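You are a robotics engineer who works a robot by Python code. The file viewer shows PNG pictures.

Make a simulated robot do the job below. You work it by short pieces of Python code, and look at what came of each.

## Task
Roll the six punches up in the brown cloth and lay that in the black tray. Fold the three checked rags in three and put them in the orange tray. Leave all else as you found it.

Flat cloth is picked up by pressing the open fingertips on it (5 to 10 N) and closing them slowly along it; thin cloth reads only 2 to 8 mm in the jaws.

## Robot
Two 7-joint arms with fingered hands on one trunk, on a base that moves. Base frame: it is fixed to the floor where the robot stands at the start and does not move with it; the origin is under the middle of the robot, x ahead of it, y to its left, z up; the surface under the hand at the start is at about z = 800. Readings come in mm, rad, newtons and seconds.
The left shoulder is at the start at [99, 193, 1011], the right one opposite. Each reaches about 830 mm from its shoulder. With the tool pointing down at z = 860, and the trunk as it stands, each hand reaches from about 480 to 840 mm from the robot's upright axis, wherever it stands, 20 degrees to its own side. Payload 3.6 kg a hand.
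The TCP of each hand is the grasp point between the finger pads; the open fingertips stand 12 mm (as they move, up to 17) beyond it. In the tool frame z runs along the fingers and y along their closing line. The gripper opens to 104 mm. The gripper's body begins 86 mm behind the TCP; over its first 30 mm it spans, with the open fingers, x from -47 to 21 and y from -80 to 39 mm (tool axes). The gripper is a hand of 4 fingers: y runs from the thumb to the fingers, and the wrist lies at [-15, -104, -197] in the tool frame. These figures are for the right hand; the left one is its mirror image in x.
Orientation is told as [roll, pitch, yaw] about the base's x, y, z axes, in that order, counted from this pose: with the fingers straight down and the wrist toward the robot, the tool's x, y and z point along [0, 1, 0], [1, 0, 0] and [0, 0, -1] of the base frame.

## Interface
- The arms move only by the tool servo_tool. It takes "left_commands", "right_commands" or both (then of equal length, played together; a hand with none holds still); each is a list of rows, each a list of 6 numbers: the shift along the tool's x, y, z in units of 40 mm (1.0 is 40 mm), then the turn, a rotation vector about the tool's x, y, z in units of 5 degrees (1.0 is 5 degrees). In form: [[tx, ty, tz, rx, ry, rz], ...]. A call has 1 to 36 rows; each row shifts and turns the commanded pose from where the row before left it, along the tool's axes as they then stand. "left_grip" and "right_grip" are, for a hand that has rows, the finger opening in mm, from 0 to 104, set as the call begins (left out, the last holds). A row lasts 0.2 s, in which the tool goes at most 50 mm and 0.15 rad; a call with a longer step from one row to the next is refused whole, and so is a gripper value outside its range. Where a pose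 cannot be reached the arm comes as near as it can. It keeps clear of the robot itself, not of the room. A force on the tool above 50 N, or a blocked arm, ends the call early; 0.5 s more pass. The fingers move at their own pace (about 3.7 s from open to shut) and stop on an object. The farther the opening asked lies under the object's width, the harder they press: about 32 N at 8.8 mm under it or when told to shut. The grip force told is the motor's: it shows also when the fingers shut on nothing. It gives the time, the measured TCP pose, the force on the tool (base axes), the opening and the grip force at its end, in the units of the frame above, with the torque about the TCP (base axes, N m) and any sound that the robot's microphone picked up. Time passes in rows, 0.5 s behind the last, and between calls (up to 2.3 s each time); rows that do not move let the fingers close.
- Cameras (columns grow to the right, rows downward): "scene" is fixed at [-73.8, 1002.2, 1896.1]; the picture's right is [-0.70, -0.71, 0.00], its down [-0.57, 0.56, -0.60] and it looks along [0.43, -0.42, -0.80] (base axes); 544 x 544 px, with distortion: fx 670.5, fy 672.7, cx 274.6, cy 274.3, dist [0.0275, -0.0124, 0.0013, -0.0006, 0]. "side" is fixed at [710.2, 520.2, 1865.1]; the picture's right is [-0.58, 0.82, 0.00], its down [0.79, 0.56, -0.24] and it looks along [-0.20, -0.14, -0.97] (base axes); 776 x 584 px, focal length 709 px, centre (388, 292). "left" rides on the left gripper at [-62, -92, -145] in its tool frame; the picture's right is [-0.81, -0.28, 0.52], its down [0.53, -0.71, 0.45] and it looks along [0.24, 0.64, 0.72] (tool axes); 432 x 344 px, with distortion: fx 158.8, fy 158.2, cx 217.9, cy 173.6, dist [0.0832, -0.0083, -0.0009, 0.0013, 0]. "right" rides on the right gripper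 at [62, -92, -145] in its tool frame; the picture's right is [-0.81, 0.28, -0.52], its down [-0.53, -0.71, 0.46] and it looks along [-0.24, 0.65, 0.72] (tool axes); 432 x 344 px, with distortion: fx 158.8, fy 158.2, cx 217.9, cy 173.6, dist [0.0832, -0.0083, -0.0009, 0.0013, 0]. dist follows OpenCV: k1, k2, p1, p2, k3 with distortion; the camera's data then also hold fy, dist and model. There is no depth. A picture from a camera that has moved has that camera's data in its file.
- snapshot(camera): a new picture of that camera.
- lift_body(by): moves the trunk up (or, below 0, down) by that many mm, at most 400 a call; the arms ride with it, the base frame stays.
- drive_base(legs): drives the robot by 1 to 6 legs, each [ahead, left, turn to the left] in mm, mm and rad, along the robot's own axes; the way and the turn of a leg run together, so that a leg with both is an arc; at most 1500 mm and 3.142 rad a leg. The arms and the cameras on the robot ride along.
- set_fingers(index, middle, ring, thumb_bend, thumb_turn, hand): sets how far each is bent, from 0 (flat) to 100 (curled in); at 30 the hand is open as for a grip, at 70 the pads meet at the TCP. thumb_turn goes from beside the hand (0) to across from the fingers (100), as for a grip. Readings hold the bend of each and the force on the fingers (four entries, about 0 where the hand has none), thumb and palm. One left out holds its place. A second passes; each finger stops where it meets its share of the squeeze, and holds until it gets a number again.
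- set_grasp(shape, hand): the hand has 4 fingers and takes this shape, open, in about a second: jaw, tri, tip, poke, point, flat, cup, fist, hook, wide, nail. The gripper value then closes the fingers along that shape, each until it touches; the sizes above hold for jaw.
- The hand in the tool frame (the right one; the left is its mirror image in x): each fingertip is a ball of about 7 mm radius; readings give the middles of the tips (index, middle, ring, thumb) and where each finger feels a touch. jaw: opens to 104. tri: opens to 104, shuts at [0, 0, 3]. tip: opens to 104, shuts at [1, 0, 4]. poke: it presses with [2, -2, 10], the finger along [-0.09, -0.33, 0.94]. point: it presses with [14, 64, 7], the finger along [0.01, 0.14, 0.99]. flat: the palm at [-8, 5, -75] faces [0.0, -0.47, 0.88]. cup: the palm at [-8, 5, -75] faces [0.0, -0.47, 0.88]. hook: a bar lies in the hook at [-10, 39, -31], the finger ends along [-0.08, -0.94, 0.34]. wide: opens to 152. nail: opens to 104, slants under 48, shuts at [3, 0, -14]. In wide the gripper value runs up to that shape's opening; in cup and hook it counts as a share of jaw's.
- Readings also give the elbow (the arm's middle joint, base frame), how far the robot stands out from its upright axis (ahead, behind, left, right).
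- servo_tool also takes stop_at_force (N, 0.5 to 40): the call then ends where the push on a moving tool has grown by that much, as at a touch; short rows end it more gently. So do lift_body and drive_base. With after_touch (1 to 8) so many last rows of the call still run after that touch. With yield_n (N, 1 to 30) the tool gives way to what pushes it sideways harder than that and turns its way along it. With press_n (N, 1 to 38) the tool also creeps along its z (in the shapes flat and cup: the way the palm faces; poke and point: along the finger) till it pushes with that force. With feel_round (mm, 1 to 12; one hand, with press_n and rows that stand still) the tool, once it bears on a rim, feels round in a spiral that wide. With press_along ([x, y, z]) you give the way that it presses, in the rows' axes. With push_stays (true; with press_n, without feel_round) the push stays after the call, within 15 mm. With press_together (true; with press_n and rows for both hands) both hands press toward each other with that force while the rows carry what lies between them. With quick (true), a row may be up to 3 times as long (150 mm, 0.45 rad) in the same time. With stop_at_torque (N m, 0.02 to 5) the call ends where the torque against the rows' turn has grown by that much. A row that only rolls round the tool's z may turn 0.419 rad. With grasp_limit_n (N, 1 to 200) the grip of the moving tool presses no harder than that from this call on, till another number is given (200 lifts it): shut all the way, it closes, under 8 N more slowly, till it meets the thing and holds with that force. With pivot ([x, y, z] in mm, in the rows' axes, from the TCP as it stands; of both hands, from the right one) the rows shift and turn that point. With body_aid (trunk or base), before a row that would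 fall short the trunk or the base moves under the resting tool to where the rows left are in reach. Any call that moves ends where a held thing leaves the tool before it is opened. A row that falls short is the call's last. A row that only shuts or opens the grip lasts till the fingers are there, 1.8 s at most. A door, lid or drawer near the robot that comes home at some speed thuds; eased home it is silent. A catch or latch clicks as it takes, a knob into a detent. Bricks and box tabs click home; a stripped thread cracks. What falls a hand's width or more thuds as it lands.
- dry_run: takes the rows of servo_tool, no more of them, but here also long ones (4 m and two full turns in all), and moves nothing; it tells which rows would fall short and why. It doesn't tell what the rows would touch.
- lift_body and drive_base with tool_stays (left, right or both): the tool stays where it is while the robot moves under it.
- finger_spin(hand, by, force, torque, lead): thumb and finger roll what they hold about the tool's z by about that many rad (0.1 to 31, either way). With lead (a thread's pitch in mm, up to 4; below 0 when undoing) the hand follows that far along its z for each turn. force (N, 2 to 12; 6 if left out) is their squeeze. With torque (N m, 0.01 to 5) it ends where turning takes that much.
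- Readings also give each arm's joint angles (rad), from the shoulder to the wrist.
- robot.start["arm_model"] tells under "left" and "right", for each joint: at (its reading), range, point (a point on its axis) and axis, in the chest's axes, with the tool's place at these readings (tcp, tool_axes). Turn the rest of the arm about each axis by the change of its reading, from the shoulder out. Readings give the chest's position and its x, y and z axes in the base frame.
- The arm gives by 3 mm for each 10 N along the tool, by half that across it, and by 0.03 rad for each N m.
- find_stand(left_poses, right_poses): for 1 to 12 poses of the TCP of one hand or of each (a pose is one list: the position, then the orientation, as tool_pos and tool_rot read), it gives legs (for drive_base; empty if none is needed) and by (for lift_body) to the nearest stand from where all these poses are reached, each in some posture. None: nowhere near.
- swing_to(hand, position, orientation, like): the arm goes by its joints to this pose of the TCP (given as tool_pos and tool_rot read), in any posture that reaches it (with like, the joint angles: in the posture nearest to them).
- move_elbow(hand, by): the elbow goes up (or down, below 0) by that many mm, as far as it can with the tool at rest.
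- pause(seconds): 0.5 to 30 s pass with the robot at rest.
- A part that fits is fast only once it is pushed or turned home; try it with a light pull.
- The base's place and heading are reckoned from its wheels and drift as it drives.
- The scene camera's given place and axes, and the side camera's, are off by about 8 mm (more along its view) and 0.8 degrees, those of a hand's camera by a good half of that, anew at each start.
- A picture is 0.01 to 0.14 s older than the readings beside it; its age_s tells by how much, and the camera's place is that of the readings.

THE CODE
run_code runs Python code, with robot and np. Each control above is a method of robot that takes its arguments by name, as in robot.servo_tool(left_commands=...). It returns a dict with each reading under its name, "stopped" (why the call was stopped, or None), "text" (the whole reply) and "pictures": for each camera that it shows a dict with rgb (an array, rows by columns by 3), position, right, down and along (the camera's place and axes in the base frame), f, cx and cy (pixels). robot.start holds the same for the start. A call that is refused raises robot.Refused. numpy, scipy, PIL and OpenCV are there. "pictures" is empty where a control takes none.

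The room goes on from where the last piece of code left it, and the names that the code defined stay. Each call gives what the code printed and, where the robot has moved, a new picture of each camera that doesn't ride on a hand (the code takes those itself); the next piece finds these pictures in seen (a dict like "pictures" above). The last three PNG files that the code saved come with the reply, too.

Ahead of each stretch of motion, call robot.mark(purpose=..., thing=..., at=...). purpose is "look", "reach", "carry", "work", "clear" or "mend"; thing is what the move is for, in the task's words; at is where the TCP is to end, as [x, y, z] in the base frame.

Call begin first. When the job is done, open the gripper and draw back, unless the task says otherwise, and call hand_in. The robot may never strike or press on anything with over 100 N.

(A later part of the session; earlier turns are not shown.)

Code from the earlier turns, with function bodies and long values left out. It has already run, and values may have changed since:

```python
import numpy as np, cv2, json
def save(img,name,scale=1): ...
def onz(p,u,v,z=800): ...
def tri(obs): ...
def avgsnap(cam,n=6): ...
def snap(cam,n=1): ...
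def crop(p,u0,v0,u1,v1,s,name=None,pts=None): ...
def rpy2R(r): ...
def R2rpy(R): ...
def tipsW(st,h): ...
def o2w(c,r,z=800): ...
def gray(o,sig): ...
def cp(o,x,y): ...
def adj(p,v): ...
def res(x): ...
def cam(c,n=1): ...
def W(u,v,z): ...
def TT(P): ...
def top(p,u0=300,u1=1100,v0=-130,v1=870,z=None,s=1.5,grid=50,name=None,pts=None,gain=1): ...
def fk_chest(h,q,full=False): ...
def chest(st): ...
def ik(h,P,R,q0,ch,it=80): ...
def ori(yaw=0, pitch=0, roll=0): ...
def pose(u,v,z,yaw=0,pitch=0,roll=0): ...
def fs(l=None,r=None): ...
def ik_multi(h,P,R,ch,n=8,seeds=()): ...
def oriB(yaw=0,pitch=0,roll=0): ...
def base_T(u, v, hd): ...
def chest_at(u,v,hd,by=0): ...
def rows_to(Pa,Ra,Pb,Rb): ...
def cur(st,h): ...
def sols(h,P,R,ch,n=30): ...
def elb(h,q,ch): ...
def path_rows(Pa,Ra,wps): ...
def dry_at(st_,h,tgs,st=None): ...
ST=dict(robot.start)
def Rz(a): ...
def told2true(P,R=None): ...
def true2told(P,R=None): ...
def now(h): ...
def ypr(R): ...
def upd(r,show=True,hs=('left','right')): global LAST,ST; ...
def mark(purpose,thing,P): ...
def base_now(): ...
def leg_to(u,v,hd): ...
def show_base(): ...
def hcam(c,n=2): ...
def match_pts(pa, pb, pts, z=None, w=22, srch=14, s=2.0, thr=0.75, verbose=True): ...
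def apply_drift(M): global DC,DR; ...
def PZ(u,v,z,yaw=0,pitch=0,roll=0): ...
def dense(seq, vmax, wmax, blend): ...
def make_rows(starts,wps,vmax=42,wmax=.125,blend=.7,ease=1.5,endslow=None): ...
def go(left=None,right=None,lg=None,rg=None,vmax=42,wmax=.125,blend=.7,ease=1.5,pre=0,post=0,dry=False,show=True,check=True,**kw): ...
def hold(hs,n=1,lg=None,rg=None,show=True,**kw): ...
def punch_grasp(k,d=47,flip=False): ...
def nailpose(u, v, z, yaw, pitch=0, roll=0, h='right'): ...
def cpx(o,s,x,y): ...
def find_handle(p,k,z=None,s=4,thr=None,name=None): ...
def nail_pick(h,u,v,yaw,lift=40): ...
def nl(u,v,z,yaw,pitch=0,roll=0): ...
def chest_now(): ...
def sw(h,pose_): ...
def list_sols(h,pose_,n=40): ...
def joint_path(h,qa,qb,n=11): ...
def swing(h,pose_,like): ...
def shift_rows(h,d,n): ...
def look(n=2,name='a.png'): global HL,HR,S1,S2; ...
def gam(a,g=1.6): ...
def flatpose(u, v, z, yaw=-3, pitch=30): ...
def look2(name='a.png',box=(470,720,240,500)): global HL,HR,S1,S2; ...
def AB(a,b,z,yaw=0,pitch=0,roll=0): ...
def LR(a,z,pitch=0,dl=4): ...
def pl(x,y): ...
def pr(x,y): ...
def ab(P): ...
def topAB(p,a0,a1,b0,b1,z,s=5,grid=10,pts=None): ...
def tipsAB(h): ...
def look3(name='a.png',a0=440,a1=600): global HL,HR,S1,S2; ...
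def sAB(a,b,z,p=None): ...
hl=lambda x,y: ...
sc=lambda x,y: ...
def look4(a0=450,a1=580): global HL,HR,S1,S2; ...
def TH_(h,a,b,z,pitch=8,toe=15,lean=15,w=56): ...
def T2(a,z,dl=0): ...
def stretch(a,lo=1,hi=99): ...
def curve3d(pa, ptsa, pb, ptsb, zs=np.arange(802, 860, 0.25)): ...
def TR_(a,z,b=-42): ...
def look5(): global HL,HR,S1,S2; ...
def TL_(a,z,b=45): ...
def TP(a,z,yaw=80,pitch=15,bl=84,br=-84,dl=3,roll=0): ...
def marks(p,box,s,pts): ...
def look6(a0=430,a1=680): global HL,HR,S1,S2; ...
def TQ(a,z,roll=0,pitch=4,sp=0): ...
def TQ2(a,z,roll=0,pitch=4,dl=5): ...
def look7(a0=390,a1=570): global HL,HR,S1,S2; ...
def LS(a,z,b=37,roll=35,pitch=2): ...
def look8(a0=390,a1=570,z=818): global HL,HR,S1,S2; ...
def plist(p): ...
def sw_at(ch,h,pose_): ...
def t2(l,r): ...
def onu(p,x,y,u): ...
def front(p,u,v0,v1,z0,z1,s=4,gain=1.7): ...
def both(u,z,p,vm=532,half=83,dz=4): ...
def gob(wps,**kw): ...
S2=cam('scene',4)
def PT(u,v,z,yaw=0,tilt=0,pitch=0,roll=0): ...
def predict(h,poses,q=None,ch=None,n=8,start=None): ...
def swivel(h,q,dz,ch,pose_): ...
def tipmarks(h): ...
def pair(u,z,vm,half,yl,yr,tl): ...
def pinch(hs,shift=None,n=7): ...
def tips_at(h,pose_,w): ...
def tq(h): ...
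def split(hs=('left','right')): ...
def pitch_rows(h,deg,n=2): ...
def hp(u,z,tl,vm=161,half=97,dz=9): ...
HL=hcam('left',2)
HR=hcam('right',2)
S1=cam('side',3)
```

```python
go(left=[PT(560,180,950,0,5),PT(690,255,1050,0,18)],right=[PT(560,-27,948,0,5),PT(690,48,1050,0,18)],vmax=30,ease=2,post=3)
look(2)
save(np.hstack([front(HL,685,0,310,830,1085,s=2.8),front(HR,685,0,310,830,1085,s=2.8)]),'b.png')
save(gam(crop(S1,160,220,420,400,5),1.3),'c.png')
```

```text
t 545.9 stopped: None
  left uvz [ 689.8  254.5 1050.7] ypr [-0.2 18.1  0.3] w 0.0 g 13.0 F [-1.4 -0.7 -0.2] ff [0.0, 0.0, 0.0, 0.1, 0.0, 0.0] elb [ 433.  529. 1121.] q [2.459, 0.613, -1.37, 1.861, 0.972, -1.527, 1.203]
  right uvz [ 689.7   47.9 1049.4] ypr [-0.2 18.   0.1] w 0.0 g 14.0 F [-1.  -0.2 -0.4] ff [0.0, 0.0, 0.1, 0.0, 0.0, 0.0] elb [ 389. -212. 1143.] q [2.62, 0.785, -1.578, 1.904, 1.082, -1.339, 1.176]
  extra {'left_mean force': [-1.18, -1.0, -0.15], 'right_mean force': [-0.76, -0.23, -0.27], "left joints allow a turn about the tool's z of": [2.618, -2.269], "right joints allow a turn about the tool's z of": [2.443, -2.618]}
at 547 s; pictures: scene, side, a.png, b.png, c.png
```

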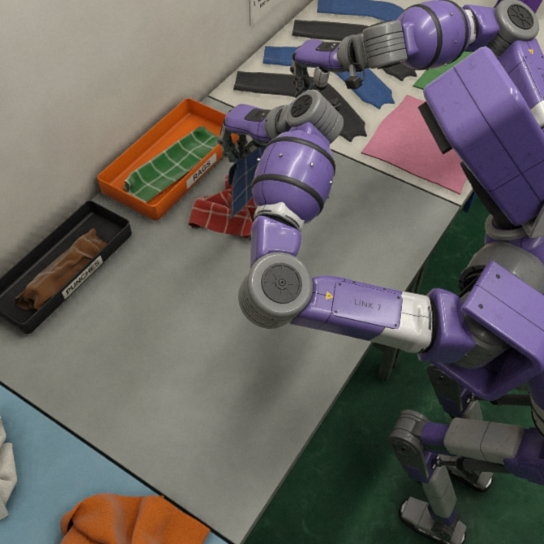

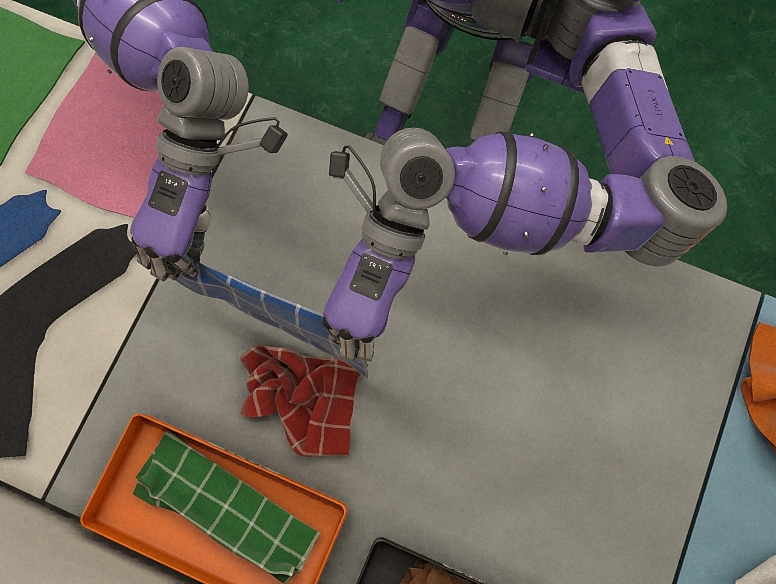

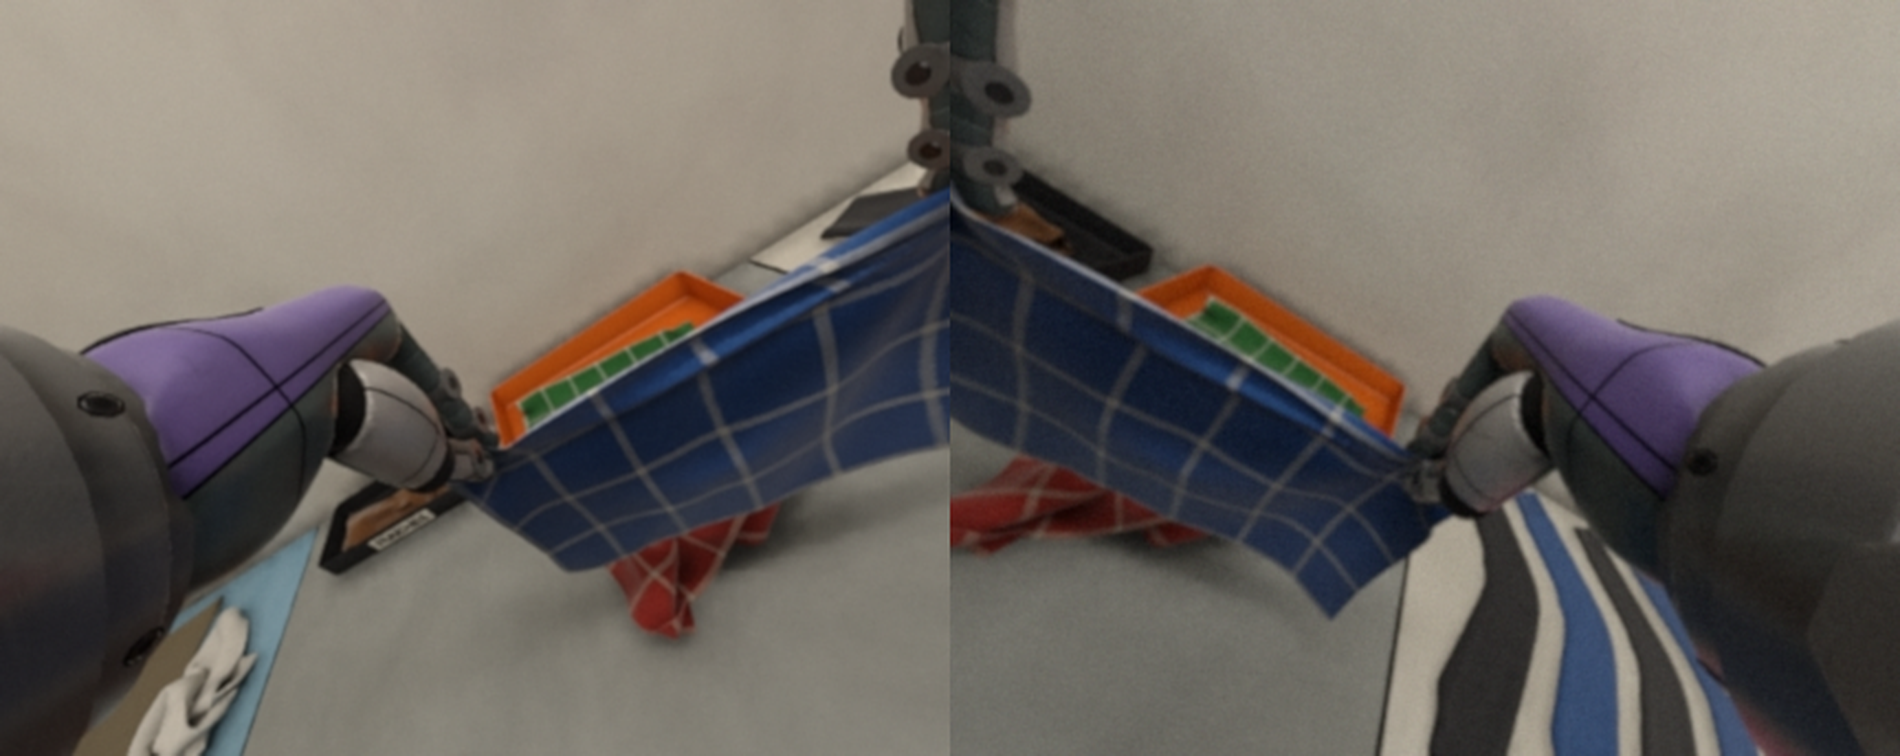

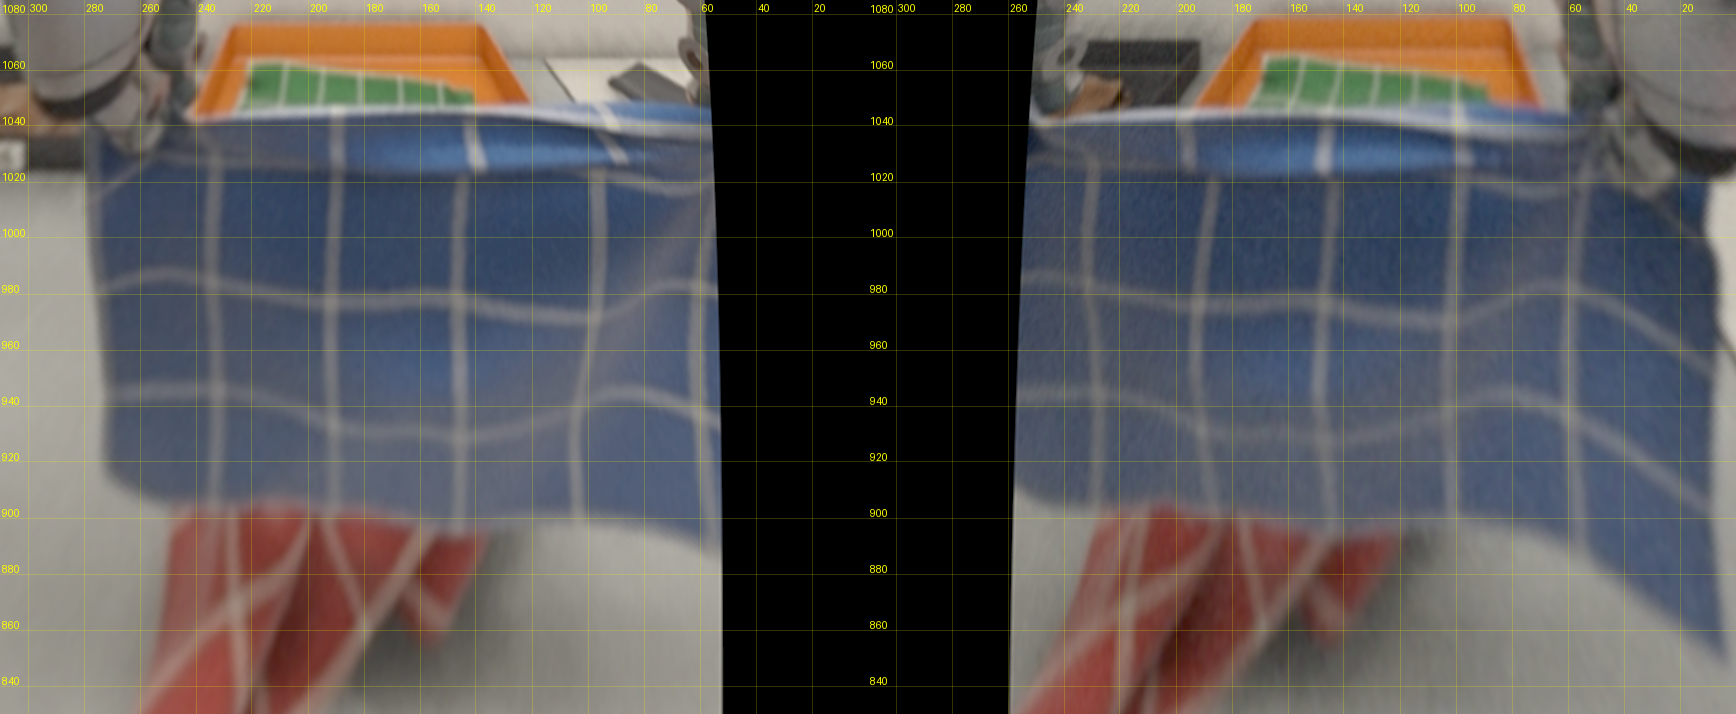

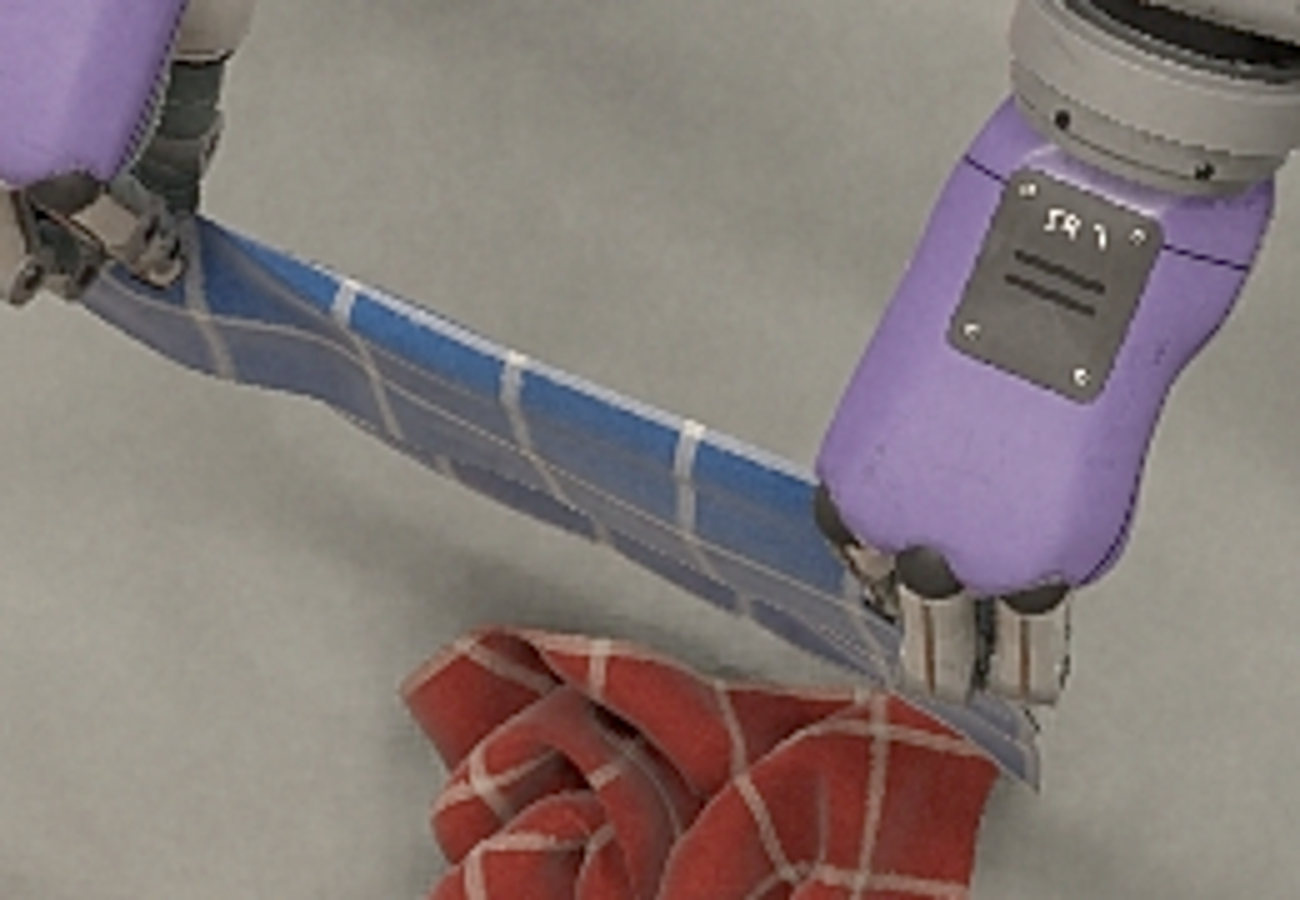

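```python
import inspect
look(1)
```

```text
at 547 s; pictures: a.png
```

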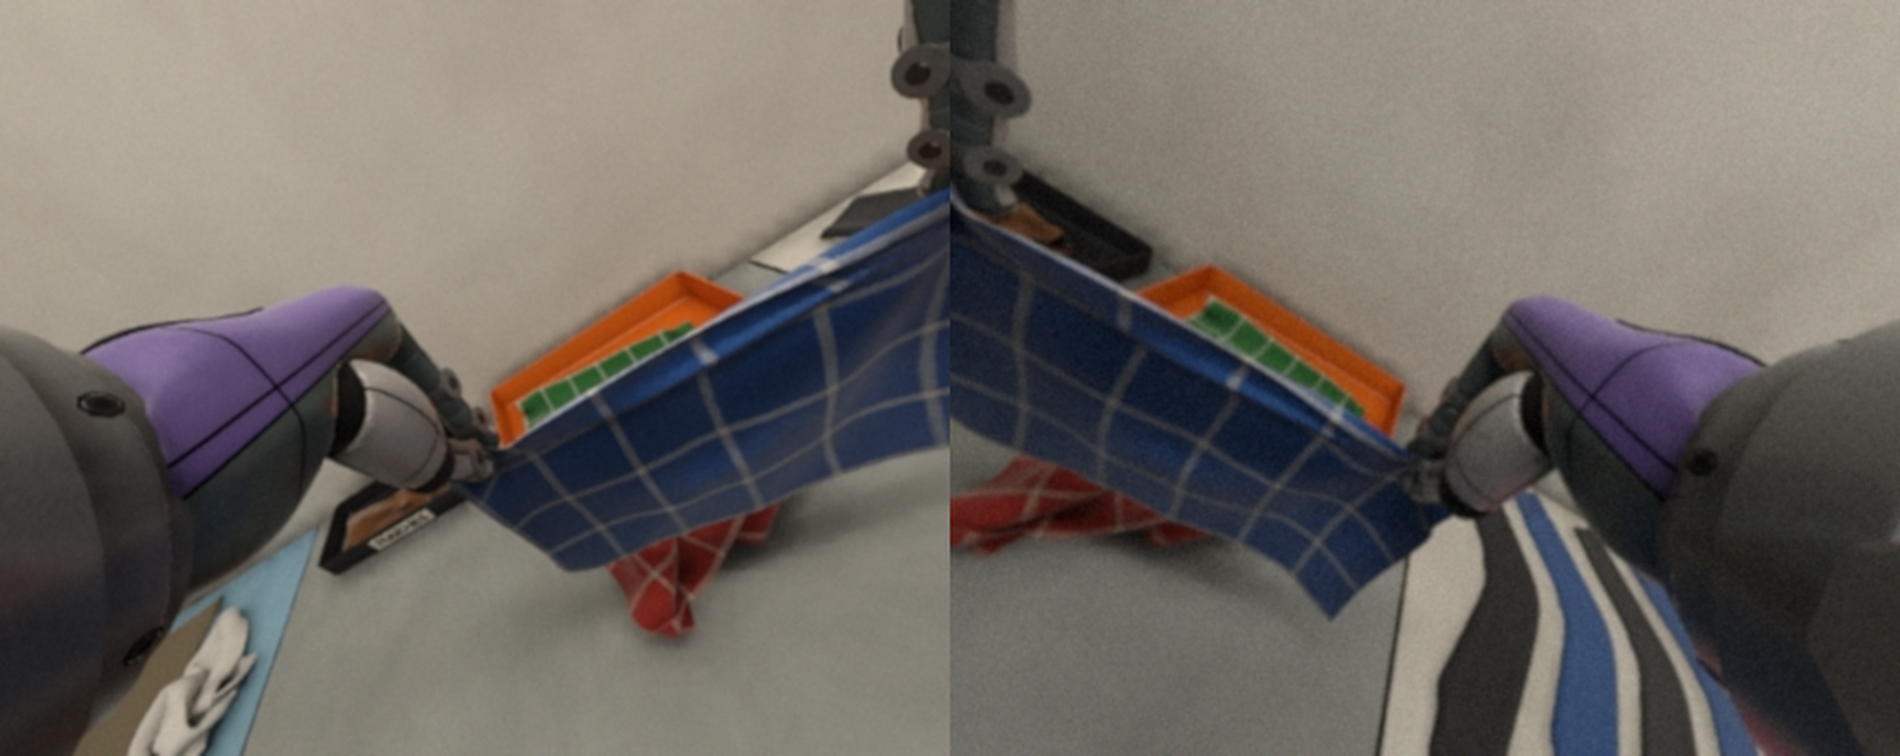

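```python
look(3)
save(gam(S1['rgb'],1.3),'b.png',2)
save(gam(S2['rgb'],1.3),'c.png',2.5)
for h in('left','right'): print(h,TT(now(h)[0]).round(1))
show_base()
```

```text
left [ 689.8  254.5 1050.7]
right [ 689.7   47.9 1049.4]
base [ 80.8 181.4   0. ] -0.28 chest [ 155.1  181.2 1055.3] pitch 35.7 [-272.0, 264.0]
at 547 s; pictures: a.png, b.png, c.png
```

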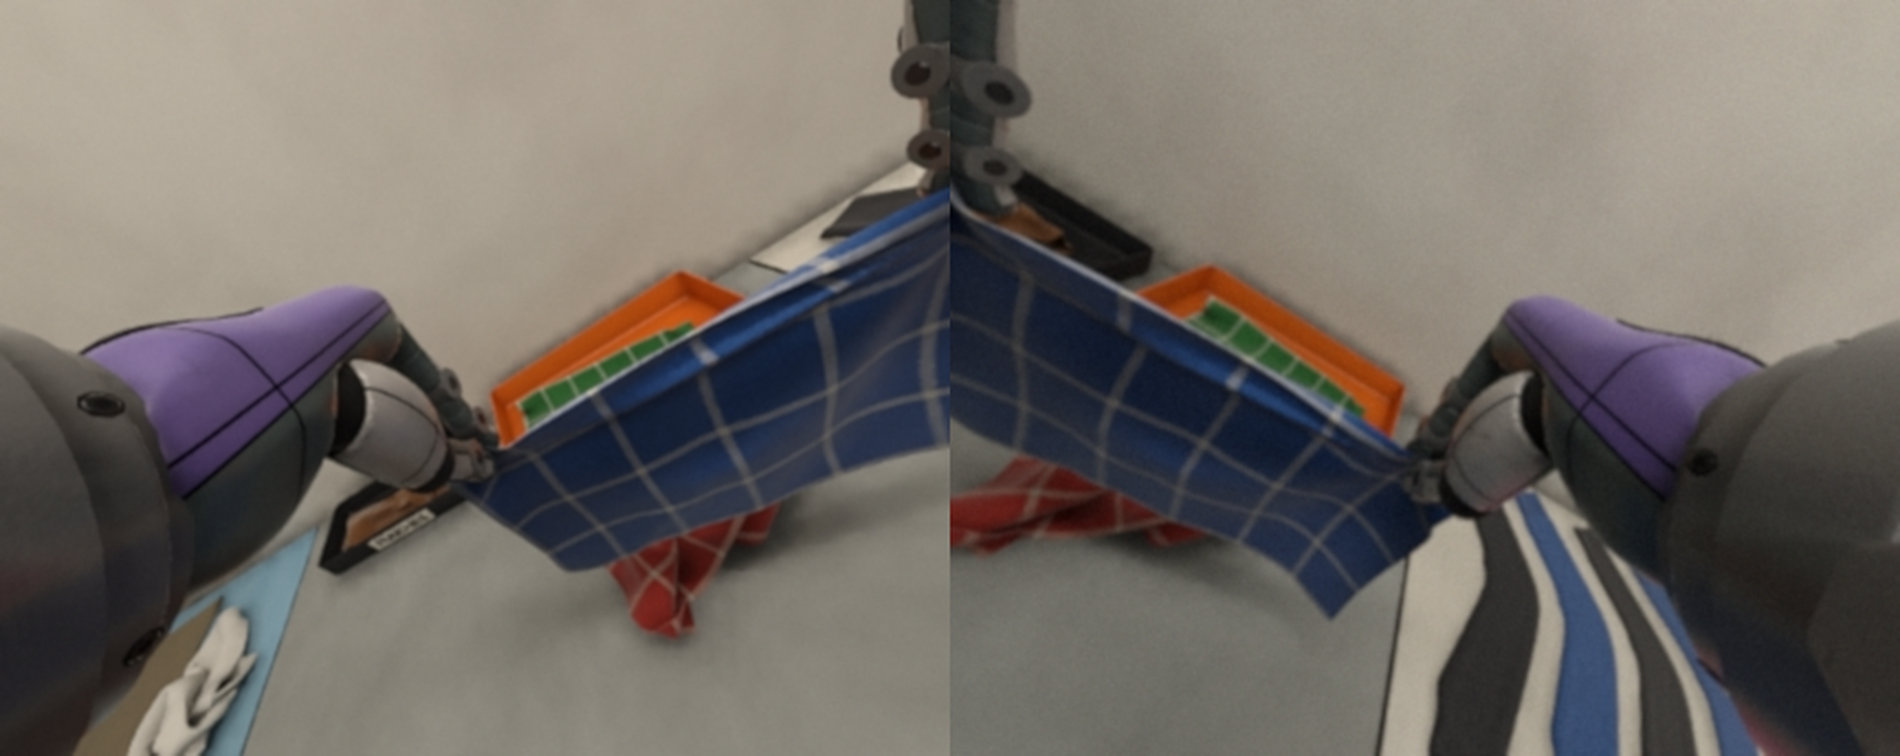

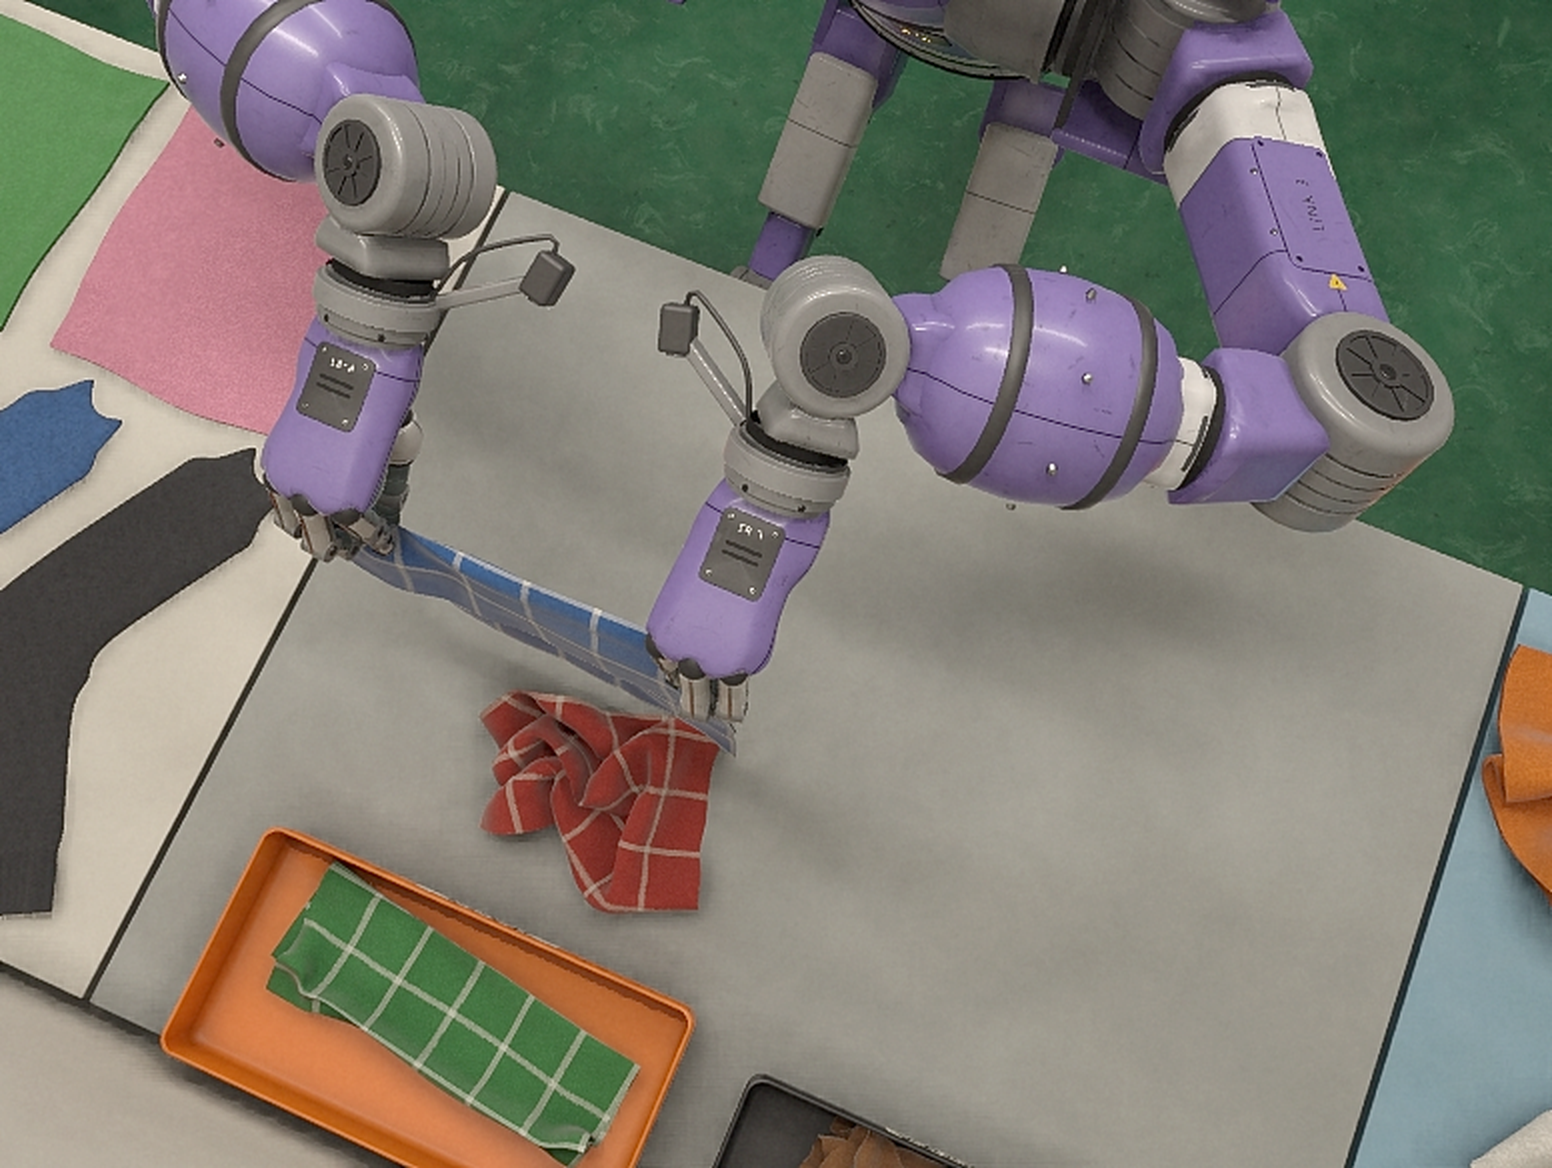

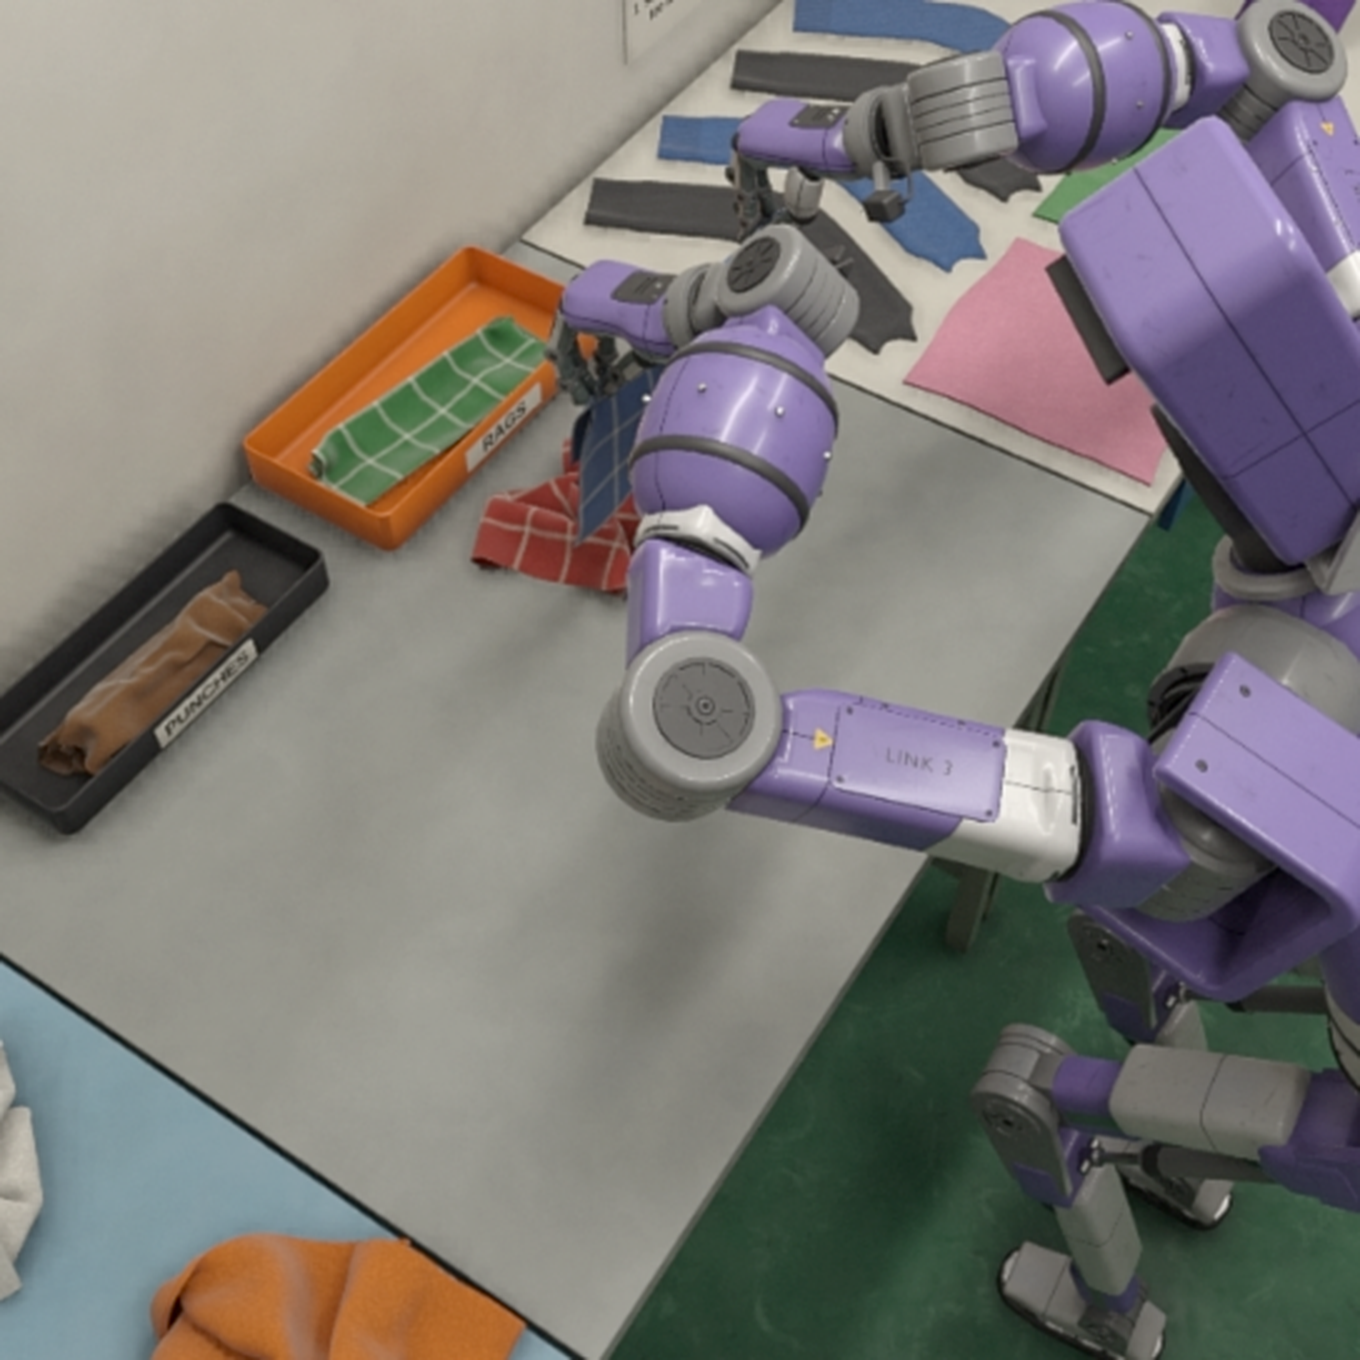

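```python
for l,r in [((610,563),(1020,447)),((685,533),(1103,480)),((760,505),(1170,503)),((838,472),(1238,528)),((940,442),(1295,572))]:
    print(t2(l,r))
o=tri([(HL,570/2.2,572/2.2),(S2,581/2.5,540/2.5)]);print(TT(o[0]).round(),o[1])
save(np.hstack([front(HL,685,-10,300,860,1070,s=3,gain=1.5),front(HR,685,-10,300,860,1070,s=3,gain=1.5)]),'b.png',1)
save(top(S1,840,1060,-30,350,z=812,s=4,grid=20),'c.png',1)
```

```text
(array([722., 259., 834.]), array([1.3, 1.3]))
(array([695., 192., 886.]), array([1.5, 1.5]))
(array([680., 148., 915.]), array([2.8, 2.8]))
(array([683., 106., 913.]), array([3.1, 3.1]))
(array([687.,  54., 888.]), array([0.1, 0.1]))
[699. 280. 887.] [np.float64(0.4097526822558069), np.float64(0.4097526822556979)]
at 547 s; pictures: b.png, c.png
```

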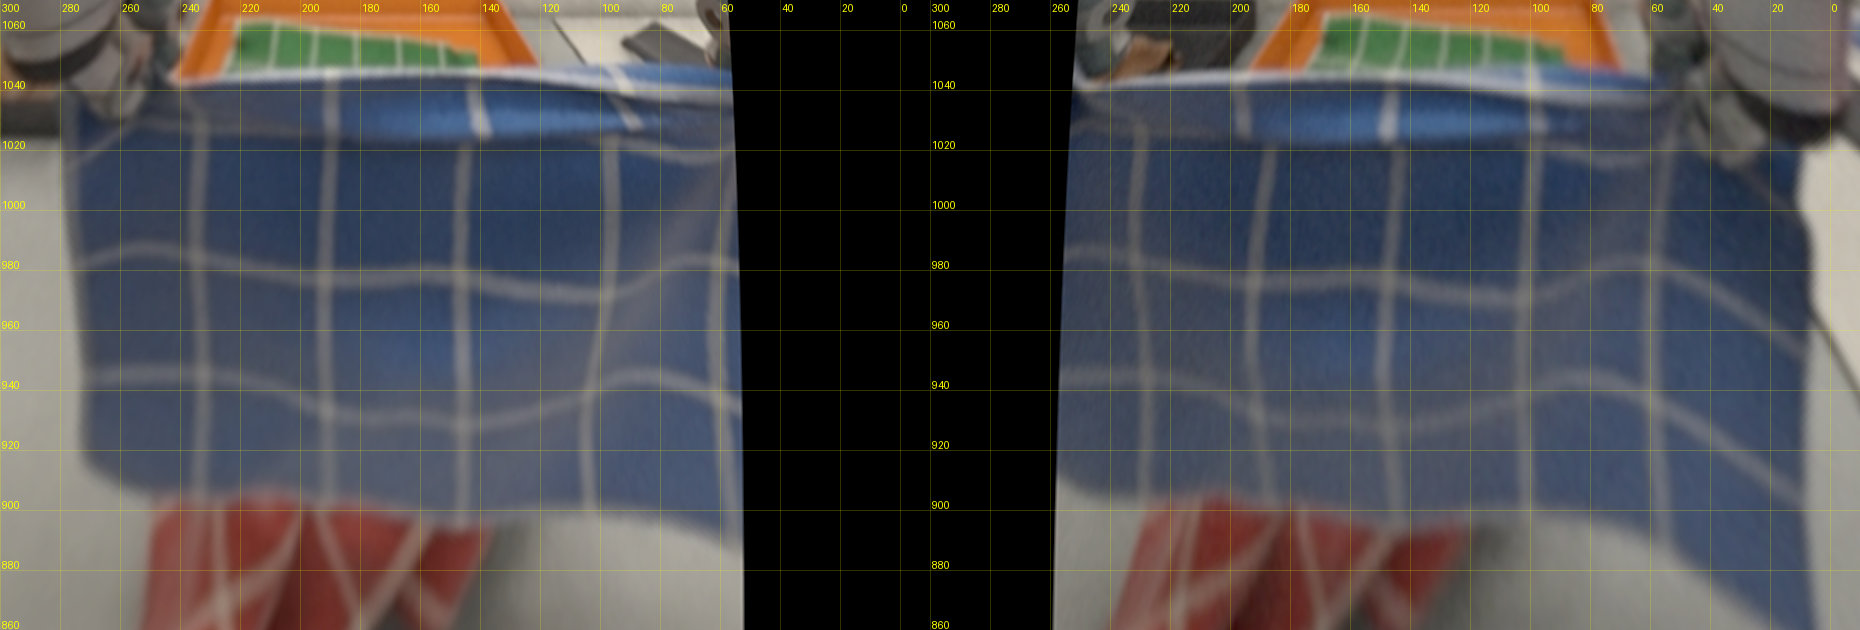

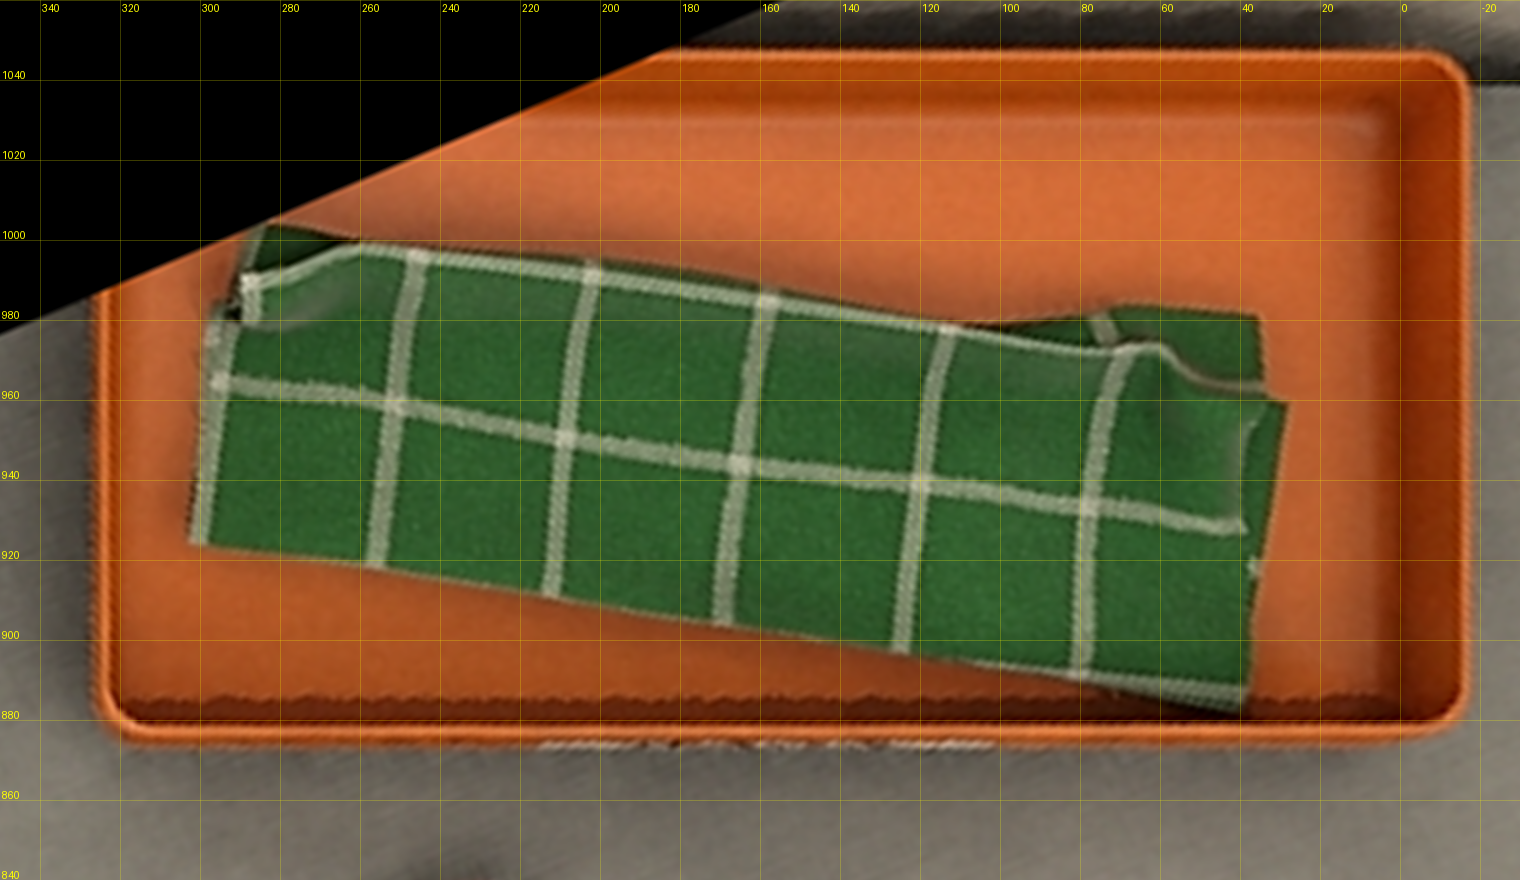

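```python
S1=cam('side',6)
print(TT(S1['position']).round(),TT(S2['position']).round(),TT(HL['position']).round(),TT(HR['position']).round())
save(gam(crop(S1,160,240,390,395,8),1.5),'b.png',1)
save(top(S1,630,760,-10,310,z=1043,s=5.5,grid=20,gain=1.5),'c.png',1)
save(np.hstack([gam(crop(HL,190,70,432,270,3.8),1.6),gam(crop(HR,0,70,242,270,3.8),1.6)]),'a.png',1)
```

```text
[ 802.  359. 1860.] [ 130.  997. 1903.] [ 553.  189. 1161.] [ 550.  112. 1166.]
at 547 s; pictures: b.png, c.png, a.png
```

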